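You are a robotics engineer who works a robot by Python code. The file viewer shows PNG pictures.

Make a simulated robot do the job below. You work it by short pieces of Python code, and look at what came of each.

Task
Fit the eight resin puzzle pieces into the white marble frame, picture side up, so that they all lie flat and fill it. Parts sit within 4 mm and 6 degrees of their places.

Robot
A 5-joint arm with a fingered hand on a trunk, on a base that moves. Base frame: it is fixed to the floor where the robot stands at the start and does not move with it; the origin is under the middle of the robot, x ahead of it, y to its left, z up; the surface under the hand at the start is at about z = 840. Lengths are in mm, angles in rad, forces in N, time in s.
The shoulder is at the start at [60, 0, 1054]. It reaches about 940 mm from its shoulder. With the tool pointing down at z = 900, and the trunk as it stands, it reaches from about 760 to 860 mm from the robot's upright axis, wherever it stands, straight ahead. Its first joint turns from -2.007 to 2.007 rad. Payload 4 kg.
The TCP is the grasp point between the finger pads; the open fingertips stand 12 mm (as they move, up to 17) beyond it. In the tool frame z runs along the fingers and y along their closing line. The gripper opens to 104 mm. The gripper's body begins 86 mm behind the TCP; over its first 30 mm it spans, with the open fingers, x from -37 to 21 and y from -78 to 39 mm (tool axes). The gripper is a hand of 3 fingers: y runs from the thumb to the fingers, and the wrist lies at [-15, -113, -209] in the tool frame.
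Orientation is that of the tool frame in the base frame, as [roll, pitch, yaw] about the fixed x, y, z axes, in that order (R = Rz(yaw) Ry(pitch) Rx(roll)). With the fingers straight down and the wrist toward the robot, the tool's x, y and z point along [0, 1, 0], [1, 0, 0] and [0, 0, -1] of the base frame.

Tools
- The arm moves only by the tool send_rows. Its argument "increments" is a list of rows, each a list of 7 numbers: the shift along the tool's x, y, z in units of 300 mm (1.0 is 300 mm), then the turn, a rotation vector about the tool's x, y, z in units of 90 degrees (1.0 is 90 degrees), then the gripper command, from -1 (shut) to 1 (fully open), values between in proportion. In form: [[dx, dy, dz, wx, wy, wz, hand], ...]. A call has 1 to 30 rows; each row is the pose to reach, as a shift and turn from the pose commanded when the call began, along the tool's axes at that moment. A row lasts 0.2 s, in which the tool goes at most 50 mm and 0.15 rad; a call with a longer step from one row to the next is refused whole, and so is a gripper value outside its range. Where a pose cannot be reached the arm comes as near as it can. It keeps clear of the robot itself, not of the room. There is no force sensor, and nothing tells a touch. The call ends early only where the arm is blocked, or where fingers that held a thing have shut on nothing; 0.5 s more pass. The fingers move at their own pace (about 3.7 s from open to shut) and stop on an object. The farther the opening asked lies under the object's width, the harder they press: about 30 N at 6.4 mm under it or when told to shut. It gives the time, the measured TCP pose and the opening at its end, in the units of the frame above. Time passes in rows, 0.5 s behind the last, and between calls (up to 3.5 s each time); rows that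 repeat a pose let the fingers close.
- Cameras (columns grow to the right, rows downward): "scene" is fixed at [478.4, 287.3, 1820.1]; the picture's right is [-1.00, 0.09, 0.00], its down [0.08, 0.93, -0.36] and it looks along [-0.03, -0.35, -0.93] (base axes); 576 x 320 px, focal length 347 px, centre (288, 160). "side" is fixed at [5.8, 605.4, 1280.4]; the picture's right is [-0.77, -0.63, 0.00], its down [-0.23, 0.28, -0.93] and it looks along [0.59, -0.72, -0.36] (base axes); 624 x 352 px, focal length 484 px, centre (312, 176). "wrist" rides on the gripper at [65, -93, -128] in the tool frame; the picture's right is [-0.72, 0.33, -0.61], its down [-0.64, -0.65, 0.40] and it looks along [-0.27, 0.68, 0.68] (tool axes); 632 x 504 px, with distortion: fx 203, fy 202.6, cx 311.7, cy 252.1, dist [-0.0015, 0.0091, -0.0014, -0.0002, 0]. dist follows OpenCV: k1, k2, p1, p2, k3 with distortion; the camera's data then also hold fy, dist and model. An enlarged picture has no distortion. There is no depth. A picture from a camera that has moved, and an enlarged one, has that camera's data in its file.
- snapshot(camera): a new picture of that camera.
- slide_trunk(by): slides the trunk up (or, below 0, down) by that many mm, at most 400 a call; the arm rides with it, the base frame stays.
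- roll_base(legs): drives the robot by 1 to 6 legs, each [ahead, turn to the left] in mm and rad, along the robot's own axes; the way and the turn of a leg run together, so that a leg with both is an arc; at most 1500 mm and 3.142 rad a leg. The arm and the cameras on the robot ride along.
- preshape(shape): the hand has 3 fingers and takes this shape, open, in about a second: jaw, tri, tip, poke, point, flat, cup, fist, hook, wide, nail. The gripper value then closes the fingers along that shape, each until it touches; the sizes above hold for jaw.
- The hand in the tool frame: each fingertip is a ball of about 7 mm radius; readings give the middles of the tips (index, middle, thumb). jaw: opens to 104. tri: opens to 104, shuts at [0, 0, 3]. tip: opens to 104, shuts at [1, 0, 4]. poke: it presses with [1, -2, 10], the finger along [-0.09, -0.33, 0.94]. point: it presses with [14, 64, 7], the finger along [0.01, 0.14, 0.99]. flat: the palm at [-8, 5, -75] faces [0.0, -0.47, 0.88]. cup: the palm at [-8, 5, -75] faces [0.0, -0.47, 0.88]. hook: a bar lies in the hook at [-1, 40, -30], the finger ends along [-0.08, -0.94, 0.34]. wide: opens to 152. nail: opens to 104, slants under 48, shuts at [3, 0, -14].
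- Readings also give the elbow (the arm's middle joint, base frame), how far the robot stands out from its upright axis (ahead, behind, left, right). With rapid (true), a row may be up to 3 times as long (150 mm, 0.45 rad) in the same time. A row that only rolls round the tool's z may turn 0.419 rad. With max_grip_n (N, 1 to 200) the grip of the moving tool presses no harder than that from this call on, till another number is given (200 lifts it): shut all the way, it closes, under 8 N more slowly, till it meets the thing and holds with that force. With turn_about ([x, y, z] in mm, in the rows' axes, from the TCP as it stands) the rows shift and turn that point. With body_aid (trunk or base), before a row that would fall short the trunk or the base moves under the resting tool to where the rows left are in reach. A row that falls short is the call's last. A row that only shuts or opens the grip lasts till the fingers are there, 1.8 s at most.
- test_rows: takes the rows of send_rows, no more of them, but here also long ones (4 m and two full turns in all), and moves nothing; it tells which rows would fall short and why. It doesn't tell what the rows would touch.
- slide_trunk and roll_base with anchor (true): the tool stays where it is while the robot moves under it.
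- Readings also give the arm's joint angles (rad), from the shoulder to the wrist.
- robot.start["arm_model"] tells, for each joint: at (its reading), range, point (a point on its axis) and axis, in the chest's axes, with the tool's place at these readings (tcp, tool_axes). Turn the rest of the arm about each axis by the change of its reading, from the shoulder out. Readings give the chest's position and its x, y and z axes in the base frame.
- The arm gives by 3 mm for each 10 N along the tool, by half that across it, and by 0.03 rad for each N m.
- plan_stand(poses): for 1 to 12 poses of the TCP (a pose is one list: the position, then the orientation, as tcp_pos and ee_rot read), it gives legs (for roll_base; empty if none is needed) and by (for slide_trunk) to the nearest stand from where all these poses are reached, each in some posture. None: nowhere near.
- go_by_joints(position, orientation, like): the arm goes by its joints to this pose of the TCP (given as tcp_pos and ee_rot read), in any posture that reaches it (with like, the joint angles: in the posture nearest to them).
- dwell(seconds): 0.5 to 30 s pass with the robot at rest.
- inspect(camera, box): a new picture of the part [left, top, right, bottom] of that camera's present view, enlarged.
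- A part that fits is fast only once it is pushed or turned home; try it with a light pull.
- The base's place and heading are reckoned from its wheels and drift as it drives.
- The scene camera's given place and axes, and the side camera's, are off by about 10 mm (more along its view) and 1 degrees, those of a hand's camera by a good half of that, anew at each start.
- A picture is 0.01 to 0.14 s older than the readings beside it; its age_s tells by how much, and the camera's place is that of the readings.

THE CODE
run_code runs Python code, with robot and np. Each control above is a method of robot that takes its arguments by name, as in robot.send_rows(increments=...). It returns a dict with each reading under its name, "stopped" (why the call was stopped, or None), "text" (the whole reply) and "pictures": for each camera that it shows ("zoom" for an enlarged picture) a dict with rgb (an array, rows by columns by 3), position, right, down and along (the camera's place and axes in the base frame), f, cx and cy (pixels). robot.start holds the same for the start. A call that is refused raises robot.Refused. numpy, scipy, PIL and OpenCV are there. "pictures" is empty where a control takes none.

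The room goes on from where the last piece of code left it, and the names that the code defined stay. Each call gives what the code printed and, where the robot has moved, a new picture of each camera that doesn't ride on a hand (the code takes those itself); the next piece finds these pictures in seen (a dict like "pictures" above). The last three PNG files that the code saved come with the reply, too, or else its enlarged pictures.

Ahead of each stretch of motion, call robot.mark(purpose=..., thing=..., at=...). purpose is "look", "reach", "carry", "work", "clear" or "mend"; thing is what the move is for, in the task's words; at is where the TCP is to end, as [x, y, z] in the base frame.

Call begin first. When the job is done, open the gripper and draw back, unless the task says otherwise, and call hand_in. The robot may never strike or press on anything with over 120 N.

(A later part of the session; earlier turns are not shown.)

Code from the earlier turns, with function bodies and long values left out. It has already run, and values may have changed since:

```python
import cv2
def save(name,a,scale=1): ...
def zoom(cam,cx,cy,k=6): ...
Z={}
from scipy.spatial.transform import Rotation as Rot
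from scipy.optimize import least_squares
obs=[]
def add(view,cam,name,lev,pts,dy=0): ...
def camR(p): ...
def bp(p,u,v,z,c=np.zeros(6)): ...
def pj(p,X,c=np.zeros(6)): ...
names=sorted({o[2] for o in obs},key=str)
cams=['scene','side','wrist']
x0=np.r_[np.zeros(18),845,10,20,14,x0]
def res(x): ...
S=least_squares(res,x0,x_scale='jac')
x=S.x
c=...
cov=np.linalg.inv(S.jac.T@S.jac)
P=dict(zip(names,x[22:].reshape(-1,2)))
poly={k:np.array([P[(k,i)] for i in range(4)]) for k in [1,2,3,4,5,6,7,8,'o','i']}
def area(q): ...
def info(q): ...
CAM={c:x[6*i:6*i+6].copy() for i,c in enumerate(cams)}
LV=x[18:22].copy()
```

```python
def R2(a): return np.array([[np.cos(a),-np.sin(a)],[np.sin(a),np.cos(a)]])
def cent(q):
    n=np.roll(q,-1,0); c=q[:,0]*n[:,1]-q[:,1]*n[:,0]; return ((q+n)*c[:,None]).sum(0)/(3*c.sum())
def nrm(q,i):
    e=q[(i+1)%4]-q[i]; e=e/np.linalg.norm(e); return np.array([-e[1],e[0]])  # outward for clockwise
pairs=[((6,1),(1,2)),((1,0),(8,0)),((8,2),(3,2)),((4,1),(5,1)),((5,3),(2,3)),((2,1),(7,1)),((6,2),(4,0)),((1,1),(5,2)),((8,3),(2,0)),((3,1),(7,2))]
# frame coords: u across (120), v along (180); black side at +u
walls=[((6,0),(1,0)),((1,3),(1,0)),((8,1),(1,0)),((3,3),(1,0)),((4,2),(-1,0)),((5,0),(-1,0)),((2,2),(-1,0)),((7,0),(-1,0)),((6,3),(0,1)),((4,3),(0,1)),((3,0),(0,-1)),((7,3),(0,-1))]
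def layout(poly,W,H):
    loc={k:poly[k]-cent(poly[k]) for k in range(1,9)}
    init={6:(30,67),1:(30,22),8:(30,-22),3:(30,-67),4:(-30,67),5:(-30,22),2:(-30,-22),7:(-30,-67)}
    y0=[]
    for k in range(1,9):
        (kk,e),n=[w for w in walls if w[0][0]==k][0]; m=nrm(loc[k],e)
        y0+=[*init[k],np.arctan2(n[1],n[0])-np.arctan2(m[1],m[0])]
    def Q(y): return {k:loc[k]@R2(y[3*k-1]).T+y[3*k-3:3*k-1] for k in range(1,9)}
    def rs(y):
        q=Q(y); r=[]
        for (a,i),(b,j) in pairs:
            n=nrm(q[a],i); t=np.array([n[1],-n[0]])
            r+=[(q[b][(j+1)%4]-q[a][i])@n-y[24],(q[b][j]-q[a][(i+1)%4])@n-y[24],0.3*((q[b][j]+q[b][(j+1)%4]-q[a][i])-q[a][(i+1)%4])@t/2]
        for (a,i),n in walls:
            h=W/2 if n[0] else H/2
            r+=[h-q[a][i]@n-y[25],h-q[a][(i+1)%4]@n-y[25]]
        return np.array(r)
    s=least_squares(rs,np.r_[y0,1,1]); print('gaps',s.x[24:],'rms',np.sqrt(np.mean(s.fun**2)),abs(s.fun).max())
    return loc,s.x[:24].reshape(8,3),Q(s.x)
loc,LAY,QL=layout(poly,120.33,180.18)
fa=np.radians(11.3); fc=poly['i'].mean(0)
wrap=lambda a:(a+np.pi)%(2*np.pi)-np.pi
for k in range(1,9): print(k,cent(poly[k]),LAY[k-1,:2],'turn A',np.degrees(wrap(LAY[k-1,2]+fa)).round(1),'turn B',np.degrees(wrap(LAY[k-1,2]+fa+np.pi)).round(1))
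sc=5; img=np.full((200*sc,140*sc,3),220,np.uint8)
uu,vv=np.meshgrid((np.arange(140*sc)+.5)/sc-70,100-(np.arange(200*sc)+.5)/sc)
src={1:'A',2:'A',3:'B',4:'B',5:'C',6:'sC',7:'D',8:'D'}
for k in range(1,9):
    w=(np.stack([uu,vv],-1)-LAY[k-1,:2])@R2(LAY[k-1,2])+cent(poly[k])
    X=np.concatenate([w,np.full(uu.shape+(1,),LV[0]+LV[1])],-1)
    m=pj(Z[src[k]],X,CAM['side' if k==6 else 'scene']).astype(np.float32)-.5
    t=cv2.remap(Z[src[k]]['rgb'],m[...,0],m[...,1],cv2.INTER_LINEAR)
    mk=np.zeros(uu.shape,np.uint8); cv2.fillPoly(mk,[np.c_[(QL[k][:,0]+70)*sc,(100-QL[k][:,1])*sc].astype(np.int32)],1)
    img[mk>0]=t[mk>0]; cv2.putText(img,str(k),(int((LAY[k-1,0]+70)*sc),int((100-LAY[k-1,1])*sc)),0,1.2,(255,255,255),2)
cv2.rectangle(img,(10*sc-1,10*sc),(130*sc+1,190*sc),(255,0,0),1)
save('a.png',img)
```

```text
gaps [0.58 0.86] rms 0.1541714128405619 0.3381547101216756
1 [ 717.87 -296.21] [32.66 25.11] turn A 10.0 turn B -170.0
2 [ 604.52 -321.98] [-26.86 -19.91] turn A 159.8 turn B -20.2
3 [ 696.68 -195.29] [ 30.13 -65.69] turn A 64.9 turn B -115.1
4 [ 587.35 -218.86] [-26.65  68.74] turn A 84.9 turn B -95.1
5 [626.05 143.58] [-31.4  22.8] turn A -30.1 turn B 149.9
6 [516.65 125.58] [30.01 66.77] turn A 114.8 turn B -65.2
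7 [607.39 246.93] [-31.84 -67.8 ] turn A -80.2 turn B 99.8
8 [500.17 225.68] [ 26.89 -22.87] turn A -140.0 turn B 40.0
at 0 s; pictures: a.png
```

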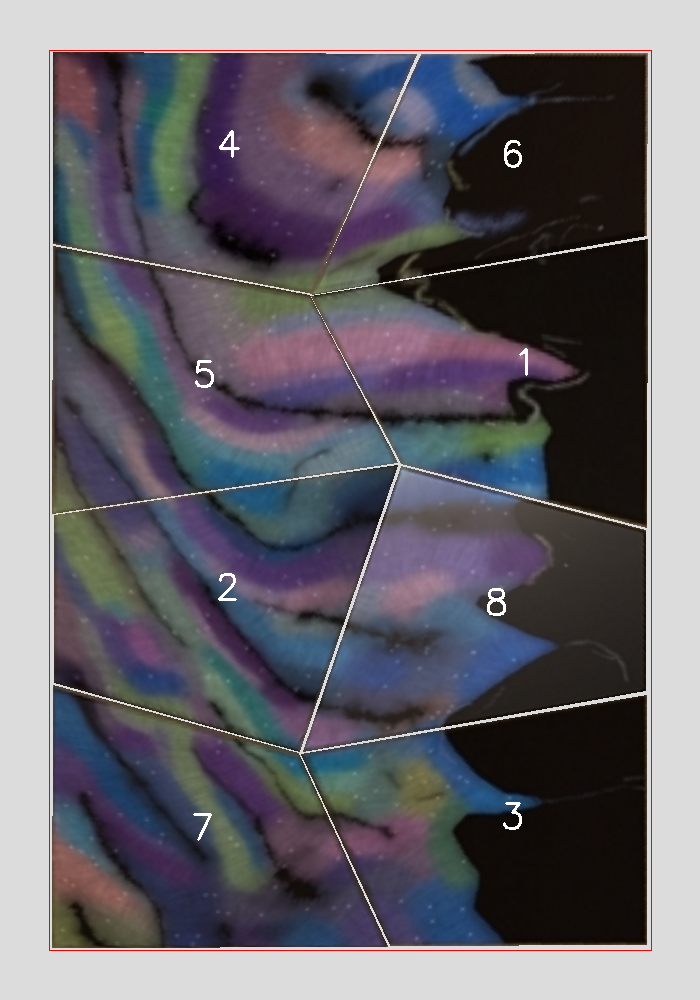

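```python
sc0=robot.start['pictures']['scene']; sd0=robot.start['pictures']['side']
Z['R1']=zoom('scene',432,80,2); Z['R2']=zoom('scene',432,240,2); Z['R3']=zoom('scene',144,80,2); Z['R4']=zoom('scene',144,240,2)
full=np.vstack([np.hstack([Z['R3']['rgb'],Z['R1']['rgb']]),np.hstack([Z['R4']['rgb'],Z['R2']['rgb']])])
g=lambda a,gam=0.7:(255*(a/255.)**gam)
save('a.png',g(full),1.5)
q=[zoom('side',a,b,2)['rgb'] for b in (88,264) for a in (156,468)]
save('b.png',g(np.vstack([np.hstack(q[:2]),np.hstack(q[2:])])),1.25)
h1=zoom('side',385,92,6); h2=zoom('wrist',310,305,2.5)
c=np.zeros((352+504,632,3),np.uint8); c[:352,:624]=h1['rgb']; c[352:]=h2['rgb']
save('c.png',g(c),2)
```

```text
at 0 s; pictures: a.png, b.png, c.png
```

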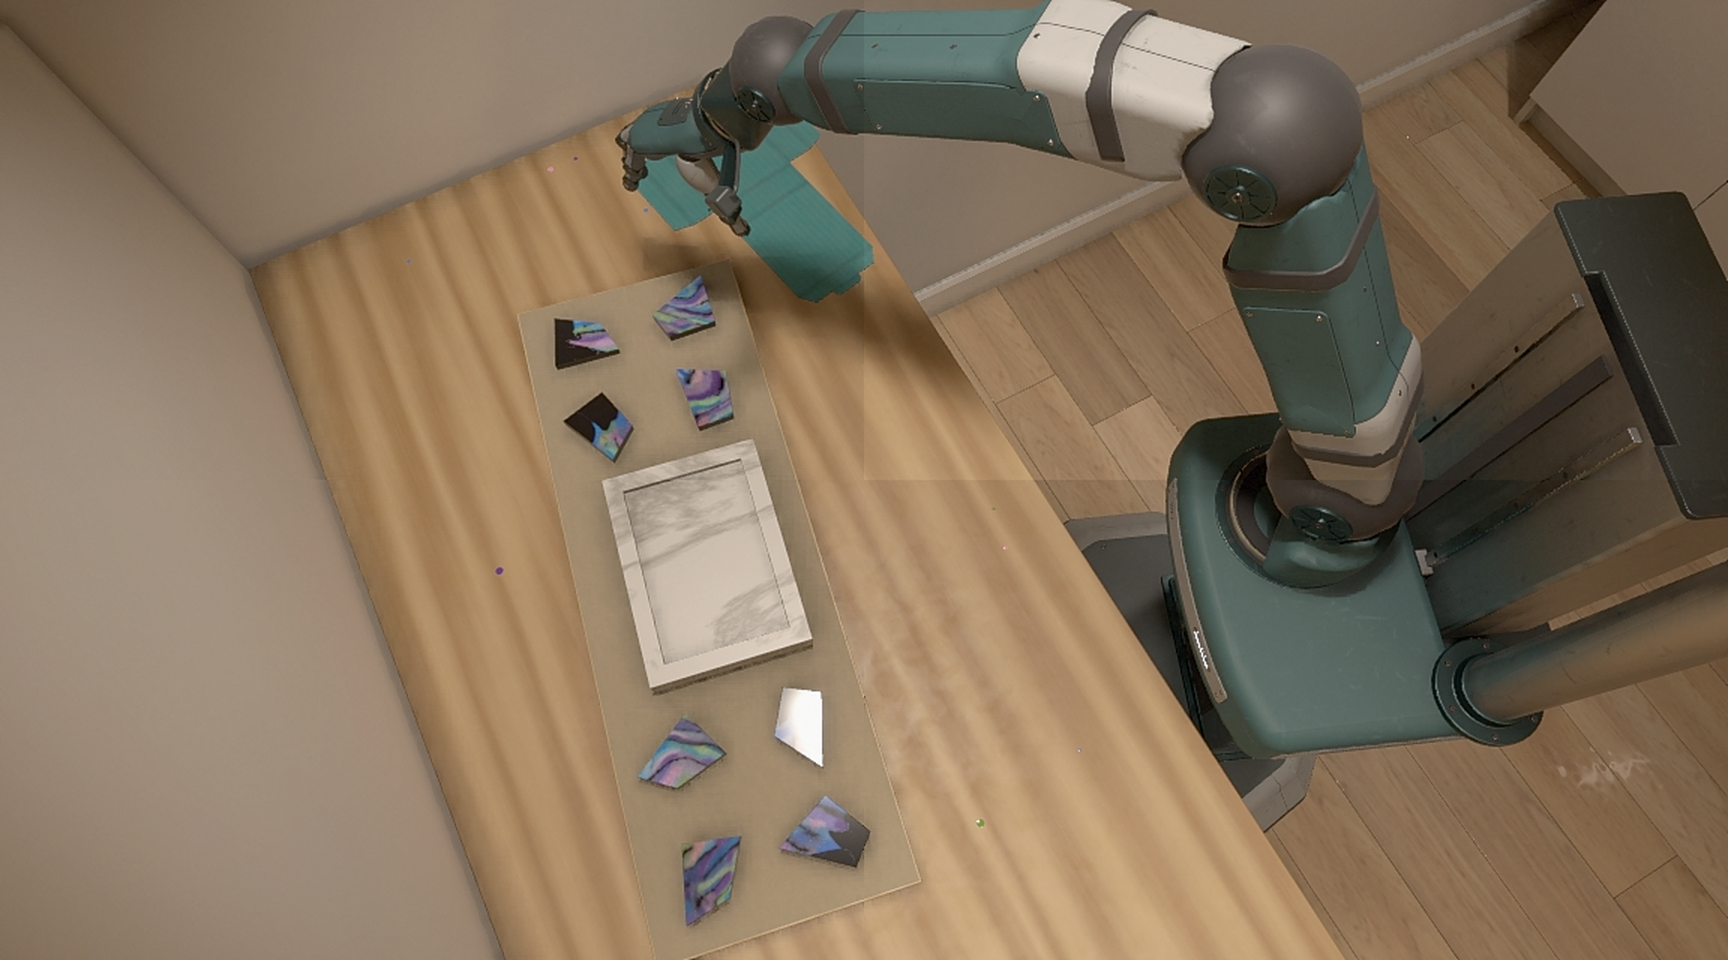

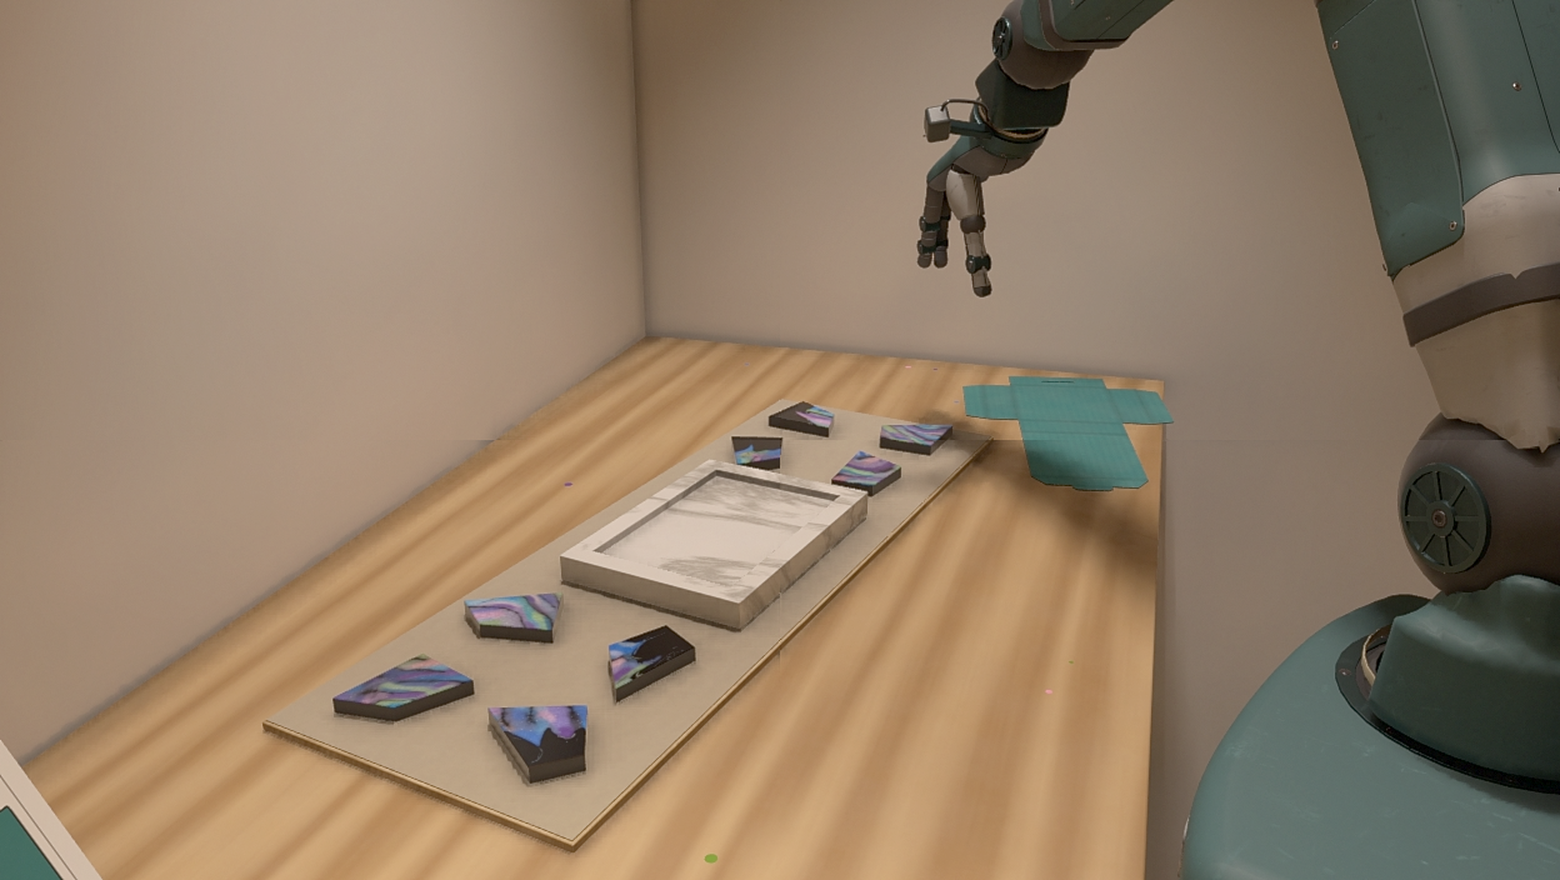

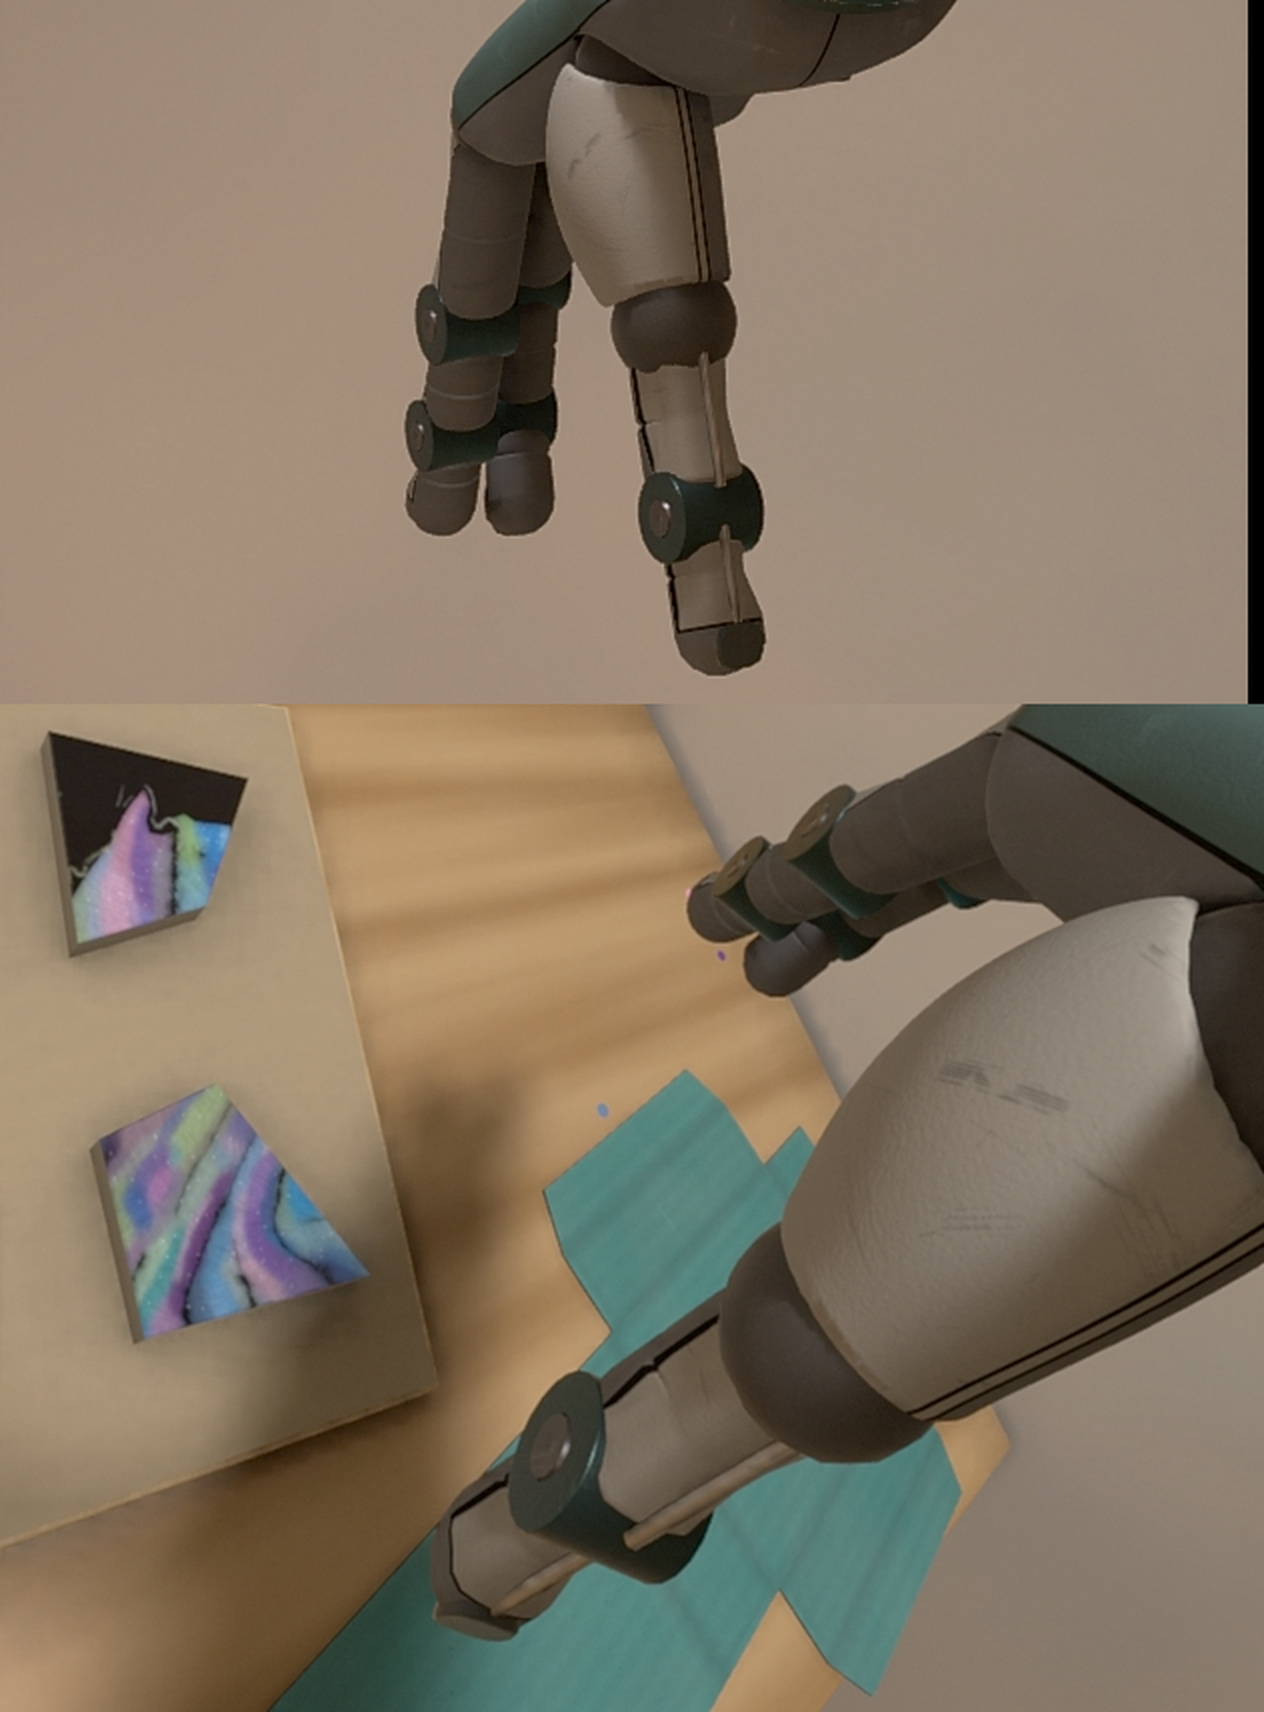

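```python
f3=lambda u,v,z:bp(sc0,u/3,v/3,z,CAM['scene'])
for n,u,v,z in [('edge1',917,296,846),('edge2',1343,958,846),('back corner',248,268,846),('back2',505,958,846),('end2',695,92,846),('skirt1',935,316,0),('skirt2',1510,45,0),('cab',1515,122,0),('cab2',1590,195,0),
 ('base',1066,521,150),('base',1163,513,150),('base',1268,830,150),('base',1305,795,150),('base',1313,760,150),('base top',1095,540,250),('base top',1250,795,250),('base top',1283,760,250),
 ('chest',1195,422,930),('chest',1170,480,930),('chest',1195,640,930),('chest',1235,730,930),('chest',1275,755,930),('chest',1460,735,930),('pole',1490,690,940)]:
    print(n,f3(u,v,z))
for n,u,v,z in [('tablecorner',1165,381,846),('edge',1145,878,846),('thing',100,878,846),('thing',100,878,950),('thing',0,742,950)]: print(n,bp(sd0,u/2.5,v/2.5,z,CAM['side']))
e=f3(1343,958,846)-f3(917,296,846); print(np.degrees(np.arctan2(e[1],e[0])))
AM=robot.start['arm_model']
JI=[0,1,3,5,6]
def orth(M):
    U,_,Vt=np.linalg.svd(M); return U@Vt
def fk_chest(q):
    R=np.eye(3); t=np.zeros(3); pts=[]
    for j,a in zip(JI,q):
        p=np.array(AM['point'][j]); ax=np.array(AM['axis'][j]); ax=ax/np.linalg.norm(ax)
        pts.append(R@p+t)
        Rj=Rot.from_rotvec(ax*(a-AM['at'][j])).as_matrix()
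        t=t+R@(p-Rj@p); R=R@Rj
    return R@np.array(AM['tcp'])+t, R@orth(np.array(AM['tool_axes']).T), pts
print(fk_chest([0,0,0,0,0]))
help(robot.send_rows); print([a for a in dir(robot) if not a.startswith('_')])
import time
```

```text
edge1 [ 354.14 -324.43  846.  ]
edge2 [ 70.48 369.9  846.  ]
back corner [1088.27 -435.54  846.  ]
back2 [786.46 295.84 846.  ]
end2 [ 584.65 -634.38  846.  ]
skirt1 [ 217.11 -798.02    0.  ]
skirt2 [-1184.35 -1374.51     0.  ]
cab [-1121.03 -1158.53     0.  ]
cab2 [-1214.69  -952.09     0.  ]
base [  67.11 -284.3   150.  ]
base [-101.48 -281.71  150.  ]
base [-152.63  244.08  150.  ]
base [-222.59  199.46  150.  ]
base [-248.93  149.05  150.  ]
base top [  51.05 -213.78  250.  ]
base top [-100.99  196.29  250.  ]
base top [-161.53  152.58  250.  ]
chest [ 117.74 -106.59  930.  ]
chest [154.23 -50.24 930.  ]
chest [164.7  101.15 930.  ]
chest [148.12 180.98 930.  ]
chest [119.47 204.75 930.  ]
chest [-41.01 204.65 930.  ]
pole [-72.7  171.51 940.  ]
tablecorner [ 500.37 -674.06  846.  ]
edge [180.87  99.26 846.  ]
thing [596.21 441.07 846.  ]
thing [455.8  479.06 950.  ]
thing [584.95 469.4  950.  ]
112.2214208638582
(array([ 95.19,  15.14, 929.47]), array([[-0. , -0.8,  0.6],
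       [ 1. , -0. , -0. ],
       [ 0. ,  0.6,  0.8]]), [array([ 60. ,   0. , -99.9]), array([60. ,  0. ,  0.1]), array([ 97.33,  -0.  , 339.45]), array([ 59.91,   0.03, 694.06]), array([ 59.91,  -0.03, 764.04])])
Help on function call in module __main__:

call(**given)

['Refused', 'start']
at 0 s; pictures: none, as the robot has not moved
```

```python
a=zoom('scene',385,195,5); b=zoom('scene',410,255,5)
save('a.png',g(np.vstack([a['rgb'],b['rgb']]),0.55),2)
a=zoom('side',500,315,4.8); b=zoom('wrist',380,420,3)
c=np.zeros((352+504,632,3),np.uint8); c[:352,:624]=a['rgb']; c[352:]=b['rgb']
save('b.png',g(c,.55),1.5)
r=robot.plan_stand(poses=[[587,-219,865,np.pi,0,np.pi/2+np.radians(-40)]]); print(r['text'])
r=robot.plan_stand(poses=[[587,-19,865,np.pi,0,np.pi/2+np.radians(60)]]); print(r['text'])
r=robot.plan_stand(poses=[[587,-19,865,np.pi,0,np.pi/2+np.radians(90)]]); print(r['text'])
r=robot.plan_stand(poses=[[587,-219,865,np.pi,0,np.pi/2+np.radians(-60)]]); print(r['text'])
```

```text
legs: None
by: None
legs: None
by: None
legs: None
by: None
legs: None
by: None
at 0 s; pictures: scene, side, a.png, b.png
```

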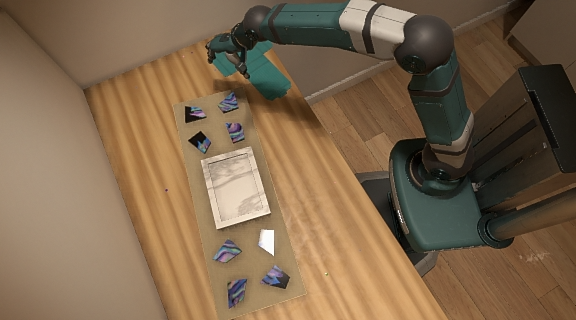

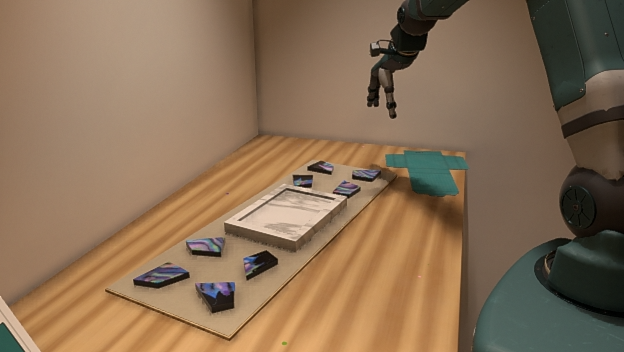

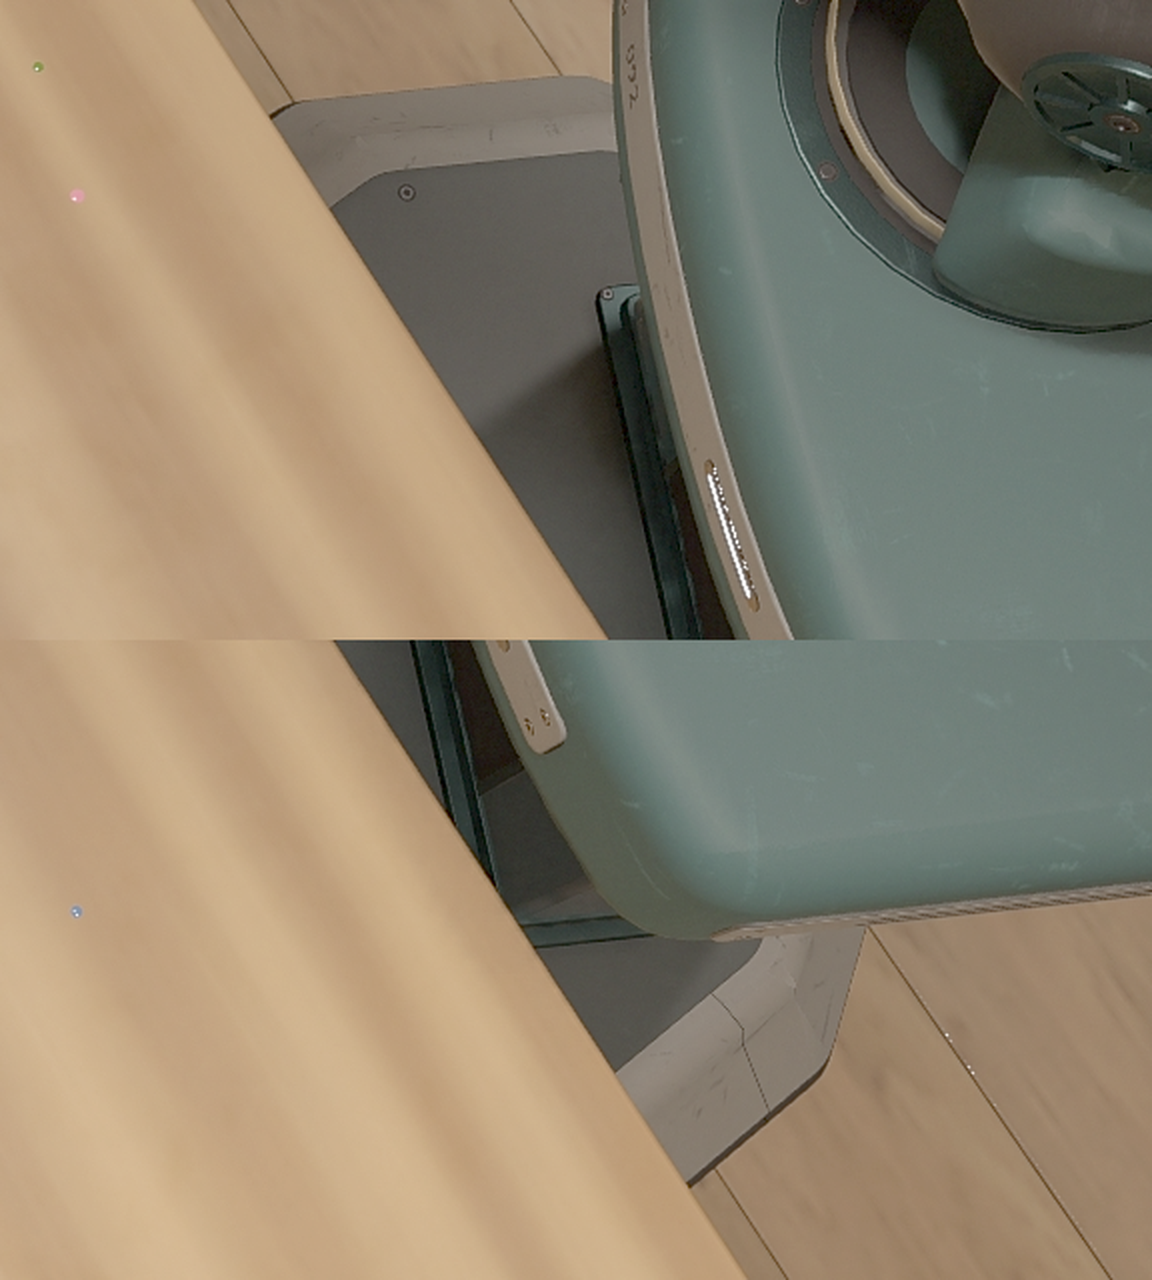

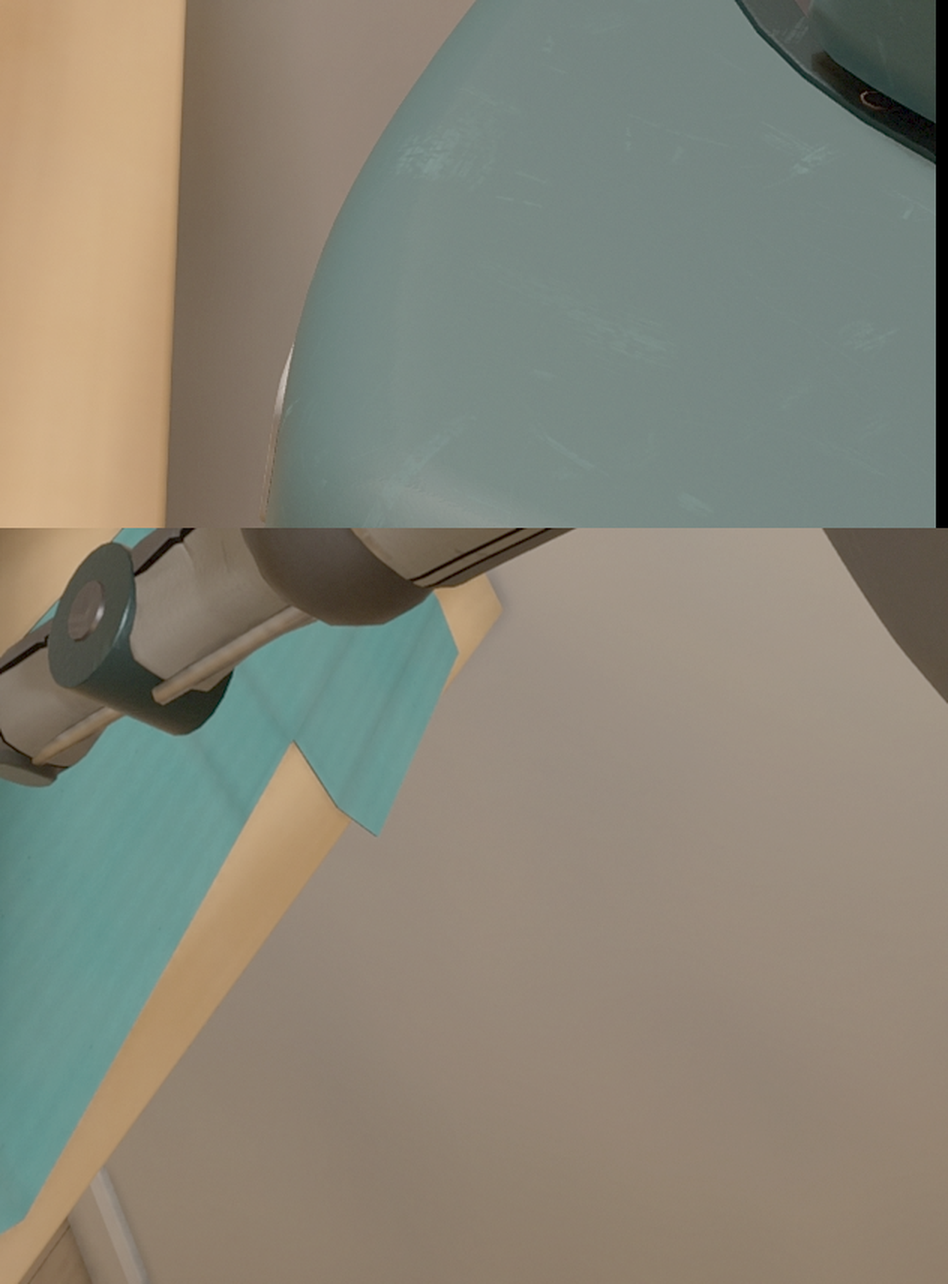

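```python
src=r'''
import numpy as np, cv2
from scipy.spatial.transform import Rotation as Rot
from scipy.optimize import least_squares
from scipy.ndimage import gaussian_filter1d
def T4(R=np.eye(3),t=(0,0,0)):
    T=np.eye(4); T[:3,:3]=R; T[:3,3]=t; return T
def Tv(v): return T4(Rot.from_rotvec(v[3:6]).as_matrix(),v[:3])
def Tp(x,y,z,a): return Tv(np.array([x,y,z,0,0,a],float))
def inv(T): return T4(T[:3,:3].T,-T[:3,:3].T@T[:3,3])
def ap(T,X): return np.asarray(X,float)@T[:3,:3].T+T[:3,3]
def vT(T): return np.r_[T[:3,3],Rot.from_matrix(T[:3,:3]).as_rotvec()]
def vTd(T): v=vT(T); v[3:]=np.degrees(v[3:]); return v
def yawof(T): return np.arctan2(T[1,0]-T[0,1],T[0,0]+T[1,1])
def picT(p):
    M=np.array([p['right'],p['down'],p['along']]).T; U,_,Vt=np.linalg.svd(M); return T4(U@Vt,p['position'])
def proj(p,Tc,X):
    q=ap(inv(Tc),X); z=np.maximum(q[...,2],1e-3); return np.stack([p['cx']+p['f']*q[...,0]/z,p['cy']+p['f']*q[...,1]/z],-1)
def ray(p,Tc,uv):
    uv=np.asarray(uv,float); d=np.stack([(uv[...,0]-p['cx'])/p['f'],(uv[...,1]-p['cy'])/p['f'],np.ones(uv.shape[:-1])],-1); return d@Tc[:3,:3].T
def onz(p,Tc,uv,z):
    d=ray(p,Tc,uv); return Tc[:3,3]+d*((z-Tc[2,3])/d[...,2])[...,None]
def nrm(q,i):
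    e=q[(i+1)%4]-q[i]; e=e/np.linalg.norm(e); return np.array([-e[1],e[0]])
def hid_prism(X,o,q,z0,z1,T,grow=0.):
    Ti=inv(T); X=ap(Ti,X); o=ap(Ti,o); d=o-X; L=np.linalg.norm(d,axis=-1); d=d/L[...,None]
    lo=np.full(L.shape,0.05); hi=L.copy()
    pl=[(np.r_[nrm(q,i),0],nrm(q,i)@q[i]+grow) for i in range(4)]+[(np.array([0,0,1.]),z1),(np.array([0,0,-1.]),-z0)]
    for n,c in pl:
        a=d@n; b=c-X@n; t=b/np.where(abs(a)<1e-9,1e-9,a)
        hi=np.where(a>=0,np.minimum(hi,t),hi); lo=np.where(a<0,np.maximum(lo,t),lo)
    return hi>lo
def hid_caps(X,o,caps):
    d=X-o; L=np.linalg.norm(d,axis=-1); d=d/L[...,None]; h=np.zeros(L.shape,bool)
    for a,b,ra,rb in caps:
        n=int(np.linalg.norm(b-a)/(0.5*min(ra,rb)))+2
        for s in np.linspace(0,1,n):
            c=a+(b-a)*s-o; r=ra+(rb-ra)*s; t=np.clip(d@c,0,L)
            h|=np.sum((d*t[...,None]-c)**2,-1)<r*r
    return h
def fimg(p):
    if 'fl' not in p: p['fl']=cv2.GaussianBlur(p['rgb'].astype(np.float32),(0,0),0.7)
    return p['fl']
def meas_edge(p,Tc,A,B,hid,R,step=4,mn=2.5):
    im=fimg(p); H,W=im.shape[:2]
    qa,qb=ap(inv(Tc),[A,B])
    if max(qa[2],qb[2])<20: return None
    if qa[2]<20: A=A+(B-A)*(20-qa[2])/(qb[2]-qa[2])
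    if qb[2]<20: B=B+(A-B)*(20-qb[2])/(ap(inv(Tc),A)[2]-qb[2])
    a,b=proj(p,Tc,np.array([A,B])); L=np.linalg.norm(b-a)
    if L<10: return None
    t=(b-a)/L; n=np.array([-t[1],t[0]]); N=int(min(L/step,400)); s=np.linspace(4/L,1-4/L,max(N,2))
    X=A+(B-A)*s[:,None]; u=proj(p,Tc,X)
    ok=(u[:,0]>R+3)&(u[:,0]<W-R-3)&(u[:,1]>R+3)&(u[:,1]<H-R-3)
    if not ok.any(): return None
    X=X[ok];u=u[ok]; ok=~hid(X); u=u[ok]
    if len(u)<2: return None
    off=np.arange(-R-1,R+1.01,0.5); S=0
    for k in (-1.5,-.5,.5,1.5):
        m=(u[:,None,:]+off[None,:,None]*n+k*t-.5).astype(np.float32); S=S+cv2.remap(im,m[...,0],m[...,1],cv2.INTER_CUBIC)/4
    G=np.linalg.norm(S[:,2:]-S[:,:-2],axis=-1); off=off[1:-1]
    pk=np.zeros(G.shape,bool); pk[:,1:-1]=(G[:,1:-1]>=G[:,2:])&(G[:,1:-1]>G[:,:-2])&(G[:,1:-1]>mn)
    sc=np.where(pk,np.minimum(G,40)*np.exp(-.5*(off/(.6*R))**2),0); j=sc.argmax(1); i=np.arange(len(u)); ok=sc[i,j]>0
    i=i[ok];j=j[ok]
    if len(i)<2: return None
    d=off[j]+0.25*(G[i,j-1]-G[i,j+1])/(G[i,j-1]-2*G[i,j]+G[i,j+1])
    return u[i]+d[:,None]*n, np.clip(G[i,j]/15,0.2,1)
def line_res(p,Tc,A,B,uv):
    a,b=ap(inv(Tc),[A,B]); l=np.cross(a,b); l=l/np.hypot(l[0],l[1])
    return (uv[:,0]-p['cx'])*l[0]+(uv[:,1]-p['cy'])*l[1]+p['f']*l[2]
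def rect(w,h): return np.array([[w,-h],[-w,-h],[-w,h],[w,h]])/2.
'''
open('vis.py','w').write(src); exec(src)
# world model
Wd=dict(zm=LV[0],th=LV[1],fh=LV[2],fl=LV[3],iw=120.33,ih=180.18,ow=154.8,oh=214.0)
Wd['shape']={k:loc[k].copy() for k in range(1,9)}
Wd['T']={k:Tp(*cent(poly[k]),LV[0],0) for k in range(1,9)}; Wd['T']['F']=Tp(*fc,LV[0],fa)
def edge3(Wd,e):
    k,kind,i=e; j=(i+1)%4
    if k=='F':
        q=rect(Wd['ow'],Wd['oh']) if kind[0]=='o' else rect(Wd['iw'],Wd['ih']); z={'t':Wd['fh'],'b':0,'f':Wd['fl']}[kind[1]]
    else:
        q=Wd['shape'][k]; z=Wd['th'] if kind=='t' else 0
        if kind=='v': return ap(Wd['T'][k],[[*q[i],0],[*q[i],Wd['th']]])
    return ap(Wd['T'][k],[[*q[i],z],[*q[j],z]])
def edges_of(Wd,k,o):
    ol=ap(inv(Wd['T'][k]),o); E=[]
    if k=='F':
        q=rect(Wd['iw'],Wd['ih'])
        for i in range(4):
            E+=[(('F','ot',i),1),(('F','it',i),1)]
            if -(ol[:2]-q[i])@nrm(q,i)>0.25*ol[2]: E.append((('F','if',i),.5))
    else:
        q=Wd['shape'][k]; fc_=[(ol[:2]-q[i])@nrm(q,i)/abs(ol[2]) for i in range(4)]
        for i in range(4):
            E.append(((k,'t',i),1))
            if fc_[i]>0.3: E.append(((k,'b',i),.4))
            if fc_[i]*fc_[i-1]<0 and max(fc_[i],fc_[i-1])>.3: E.append(((k,'v',i),.7))
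    return E
def hider(Wd,k,o,caps):
    def hid(X):
        h=hid_caps(X,o,caps)
        for j in range(1,9):
            if j!=k: h|=hid_prism(X,o,Wd['shape'][j],0,Wd['th']-.3,Wd['T'][j],.4)
        a,b,c,d=Wd['iw']/2,Wd['ih']/2,Wd['ow']/2,Wd['oh']/2
        for q in (rect(c-a,2*d)+[(a+c)/2,0],rect(c-a,2*d)-[(a+c)/2,0],rect(2*c,d-b)+[0,(b+d)/2],rect(2*c,d-b)-[0,(b+d)/2]):
            h|=hid_prism(X,o,q,0,Wd['fh']-.1,Wd['T']['F'],-.1 if k=='F' else .4)
        return h
    return hid
def collect(Wd,p,Tc,keys,R,caps=()):
    M=[]; o=Tc[:3,3]
    for k in keys:
        hid=hider(Wd,k,o,caps)
        for e,w in edges_of(Wd,k,o):
            m=meas_edge(p,Tc,*edge3(Wd,e),hid,R)
            if m is not None: M.append((e,m[0],m[1]*w))
    return M
def overlay(Wd,p,Tc,keys,M=None,sc=2,caps=(),gam=.75):
    im=cv2.resize(g(p['rgb'],gam).astype(np.uint8),None,fx=sc,fy=sc,interpolation=cv2.INTER_CUBIC); o=Tc[:3,3]
    for k in keys:
        hid=hider(Wd,k,o,caps)
        for e,w in edges_of(Wd,k,o):
            A,B=edge3(Wd,e); ab=proj(p,Tc,np.array([A,B])); n=int(np.clip(np.linalg.norm(ab[0]-ab[1])*sc/7,2,500)); X=A+(B-A)*np.linspace(0,1,n)[:,None]
            for u in proj(p,Tc,X[~hid(X)])*sc-.5:
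                if abs(u).max()<5000: cv2.circle(im,(int(u[0]*16),int(u[1]*16)),12,(0,255,0),-1,cv2.LINE_AA,4)
    return im
ALL=[1,2,3,4,5,6,7,8,'F']
Z['w1']=zoom('wrist',105,228,5); Z['w2']=zoom('wrist',113,327,5); Z['w3']=zoom('wrist',222,272,3.6)
TC={c:T4(Rot.from_rotvec(CAM[c][3:]).as_matrix()@camR(robot.start['pictures'][c]),robot.start['pictures'][c]['position']+CAM[c][:3]) for c in cams}
views=[(v,'scene') for v in ['A','B','F1','F2','C','D']]+[(v,'side') for v in ['sA','sF1','sF2','sC','sD']]+[(v,'wrist') for v in ['w1','w2','w3']]
import copy
for it,R in enumerate([3,2]):
    MM=[(v,c,collect(Wd,Z[v],TC[c],ALL,R)) for v,c in views]
    def un(x):
        W=copy.deepcopy(Wd); T={c:TC[c]@Tv(x[6*i:6*i+6]*[1,1,1,.001,.001,.001]) for i,c in enumerate(cams)}
        for i,n in enumerate(['th','fh','fl','iw','ih','ow','oh']): W[n]+=x[18+i]
        W['T']['F']=W['T']['F']@Tp(x[25],x[26],0,x[27]*.01)
        for k in range(1,9): W['shape'][k]+=x[20+8*k:28+8*k].reshape(4,2)
        return W,T
    def rs(x):
        W,T=un(x); r=[line_res(Z[v],T[c],*edge3(W,e),uv)*w for v,c,M in MM for e,uv,w in M]
        return np.r_[np.concatenate(r),x*.02]
    s=least_squares(rs,np.zeros(92),loss='cauchy',f_scale=.4,max_nfev=8); Wd,TC=un(s.x)
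    print(np.median(abs(s.fun)),{n:round(Wd[n],2) for n in ['th','fh','fl','iw','ih','ow','oh']})
_,LAY,QL=layout(Wd['shape'],Wd['iw'],Wd['ih'])
save('a.png',np.vstack([overlay(Wd,Z[v],TC['side'],ALL) for v in ('sA','sC')]))
save('b.png',overlay(Wd,Z['w1'],TC['wrist'],ALL))
for z in (1300,1350,1400,1450): print(f3(1556,203,z),f3(1686,515,z),f3(1685,195,z))
```

```text
0.15256750400352276 {'th': np.float64(10.45), 'fh': np.float64(21.45), 'fl': np.float64(15.12), 'iw': np.float64(120.6), 'ih': np.float64(180.07), 'ow': np.float64(154.84), 'oh': np.float64(214.71)}
0.13312386921852654 {'th': np.float64(10.46), 'fh': np.float64(21.5), 'fl': np.float64(15.16), 'iw': np.float64(120.61), 'ih': np.float64(180.04), 'ow': np.float64(154.83), 'oh': np.float64(214.71)}
gaps [0.55 0.91] rms 0.05979016791105399 0.19507467018242008
[  11.28  -69.46 1300.  ] [  13.23  136.24 1300.  ] [ -70.38  -67.19 1300.  ]
[  55.37  -36.   1350.  ] [  57.13  150.26 1350.  ] [ -18.58  -33.95 1350.  ]
[  99.45   -2.55 1400.  ] [ 101.03  164.28 1400.  ] [  33.22   -0.7  1400.  ]
[ 143.54   30.91 1450.  ] [ 144.94  178.31 1450.  ] [  85.02   32.54 1450.  ]
at 0 s; pictures: a.png, b.png
```

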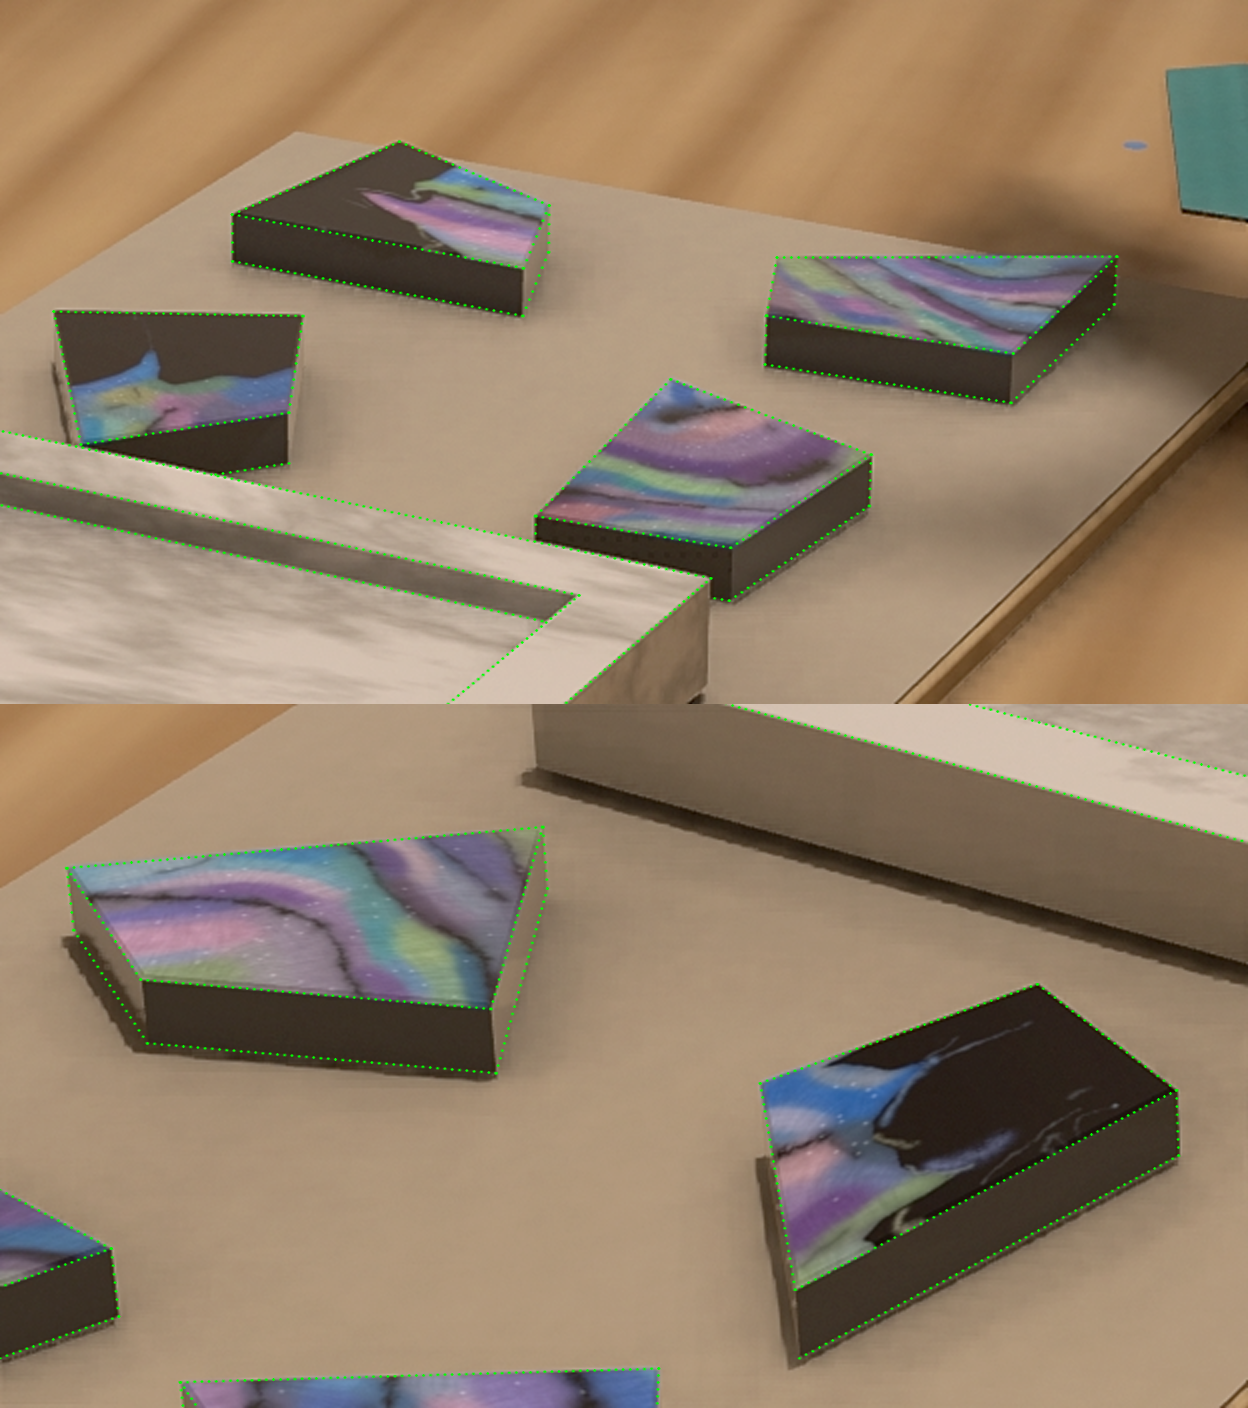

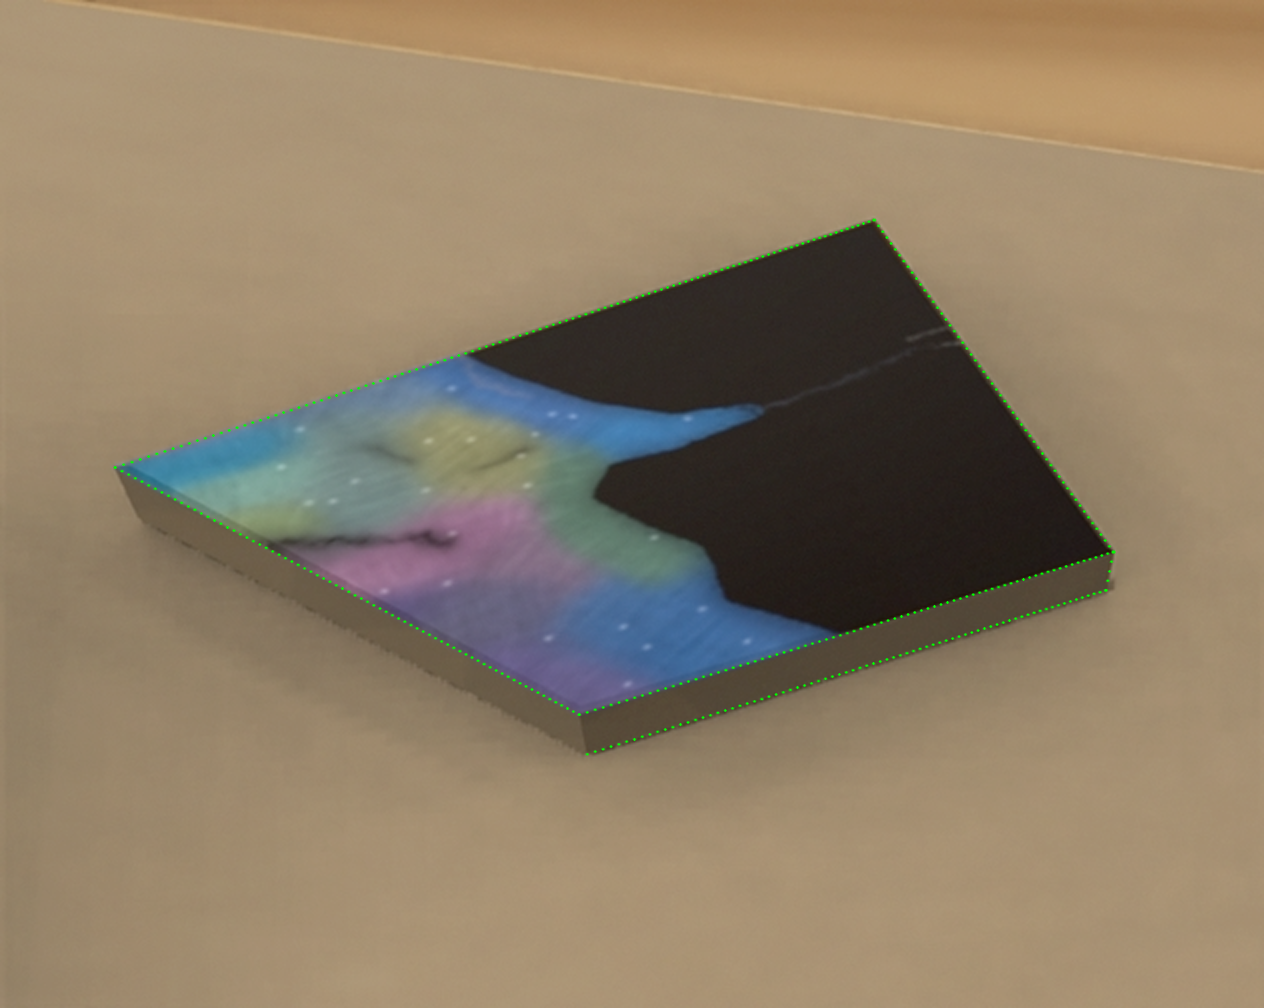

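```python
src=r'''
_P=[np.array(AM['point'][j]) for j in JI]; _A=[np.array(AM['axis'][j])/np.linalg.norm(AM['axis'][j]) for j in JI]; _Q0=np.array([AM['at'][j] for j in JI])
_K=[np.array([[0,-a[2],a[1]],[a[2],0,-a[0]],[-a[1],a[0],0]]) for a in _A]
_T0=T4(orth(np.array(AM['tool_axes']).T),AM['tcp']); QR=np.array([AM['range'][j] for j in JI])
def fk(q,pts=False):
    T=np.eye(4); P=[]
    for p,K,a in zip(_P,_K,np.asarray(q)-_Q0):
        P.append(ap(T,p)); R=np.eye(3)+np.sin(a)*K+(1-np.cos(a))*K@K; T=T@T4(R,p-R@p)
    return (T@_T0,P) if pts else T@_T0
def ik_pr(X,pitch,roll,pt,q0=None):
    # chest-frame position X of tool point pt, total pitch of the roll axis, roll
    if q0 is None: q0=[-np.arctan2(X[1],X[0]-60),.9,1.5,0,0]
    y=np.array(q0[:3],float); mk=lambda y:np.r_[y,pitch-y[1]-y[2],roll]
    for it in range(40):
        e=ap(fk(mk(y)),pt)-X
        if abs(e).max()<1e-4: break
        J=np.array([(ap(fk(mk(y+1e-5*d)),pt)-X-e)/1e-5 for d in np.eye(3)]).T
        d=np.linalg.solve(J,e); y=y-d*min(1,.4/abs(d).max())
    else: raise ValueError('no ik %s'%X)
    return mk(y)
def inlim(q,m=.02): return bool(np.all(q>QR[:,0]+m)&np.all(q<QR[:,1]-m))
def Tread(r): return T4(Rot.from_euler('xyz',r['ee_rot']).as_matrix(),r['tcp_pos'])
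def Tchest(r): return T4(orth(np.array(r['chest axes']).T),r['chest position'])
def qread(r): return np.array(r['joint angles'])[JI]
def torow(T0,T,w):
    D=inv(T0)@T; return [*(D[:3,3]/300),*(Rot.from_matrix(D[:3,:3]).as_rotvec()/(np.pi/2)),float(np.clip(w/52-1,-1,1))]
AX=_T0[:3,:3].T@_A[4]
def pr_of_g(gt,mode):
    # pitch and roll that make the tool vector gt point straight down
    gt=np.array(gt,float)/np.linalg.norm(gt); th=np.arccos(gt@AX); r=np.arctan2(gt[0],gt@np.cross([1,0,0],AX))
    best=None
    for sg in (1,-1):
        y0=[np.pi-th,sg*r] if mode=='out' else [np.pi+th,wrap(sg*r+np.pi)]
        f=lambda y:fk([0,0,0,y[0],y[1]])[:3,:3]@gt-[0,0,-1]
        c=np.linalg.norm(f(y0))
        if best is None or c<best[0]: best=(c,y0)
    return least_squares(f,best[1]).x
def gphi(phi): return np.array([np.sin(phi),0,np.cos(phi)])
NA=np.radians(22.2)
def nt(p): return np.asarray(p)[...,:2]@R2(NA)
def xy(p): return np.asarray(p)@R2(NA).T
'''
open('kin.py','w').write(src); exec(src)
rad=np.radians; deg=np.degrees
Tch=Tchest(robot.start); Tcmd=Tch@fk(_Q0); print(vTd(inv(Tread(robot.start))@Tcmd),AX)
for phi in (-45,-30,-10,0,10,30,40):
  for mode in ('out','in'):
    pr=pr_of_g(gphi(rad(phi)),mode); q=ik_pr(np.array([560,0,-290.]),*pr,[0,0,5]); T=fk(q)
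    print(phi,mode,deg(q),inlim(q),'ydir',deg(np.arctan2(T[1,1],T[0,1])).round(1),'cam h',(ap(T,[65,-93,-128])[2]+290).round())
pr=pr_of_g(gphi(rad(-20)),'out'); q=ik_pr(ap(inv(Tch),[697,-195,865]),*pr,[0,0,5]); T=Tch@fk(q)
for e in (0,.5,1,2,4):
    print(e,robot.test_rows(increments=[torow(Tcmd,T@Tp(0,0,0,rad(e)),104)])['text'])
```

```text
[ 0.03 -0.14  0.6  -0.09 -0.03 -0.12] [0.  0.6 0.8]
-45 out [  4.66  46.65 134.19 -56.45  58.96] True ydir -47.8 cam h 140.0
Traceback (most recent call last):
  File "code11", line 49, in <module>
    pr=pr_of_g(gphi(rad(phi)),mode); q=ik_pr(np.array([560,0,-290.]),*pr,[0,0,5]); T=fk(q)
                                       ~~~~~^^^^^^^^^^^^^^^^^^^^^^^^^^^^^^^^^^^^^
ValueError: no ik [ 560.    0. -290.]
at 0 s; pictures: none, as the robot has not moved
```

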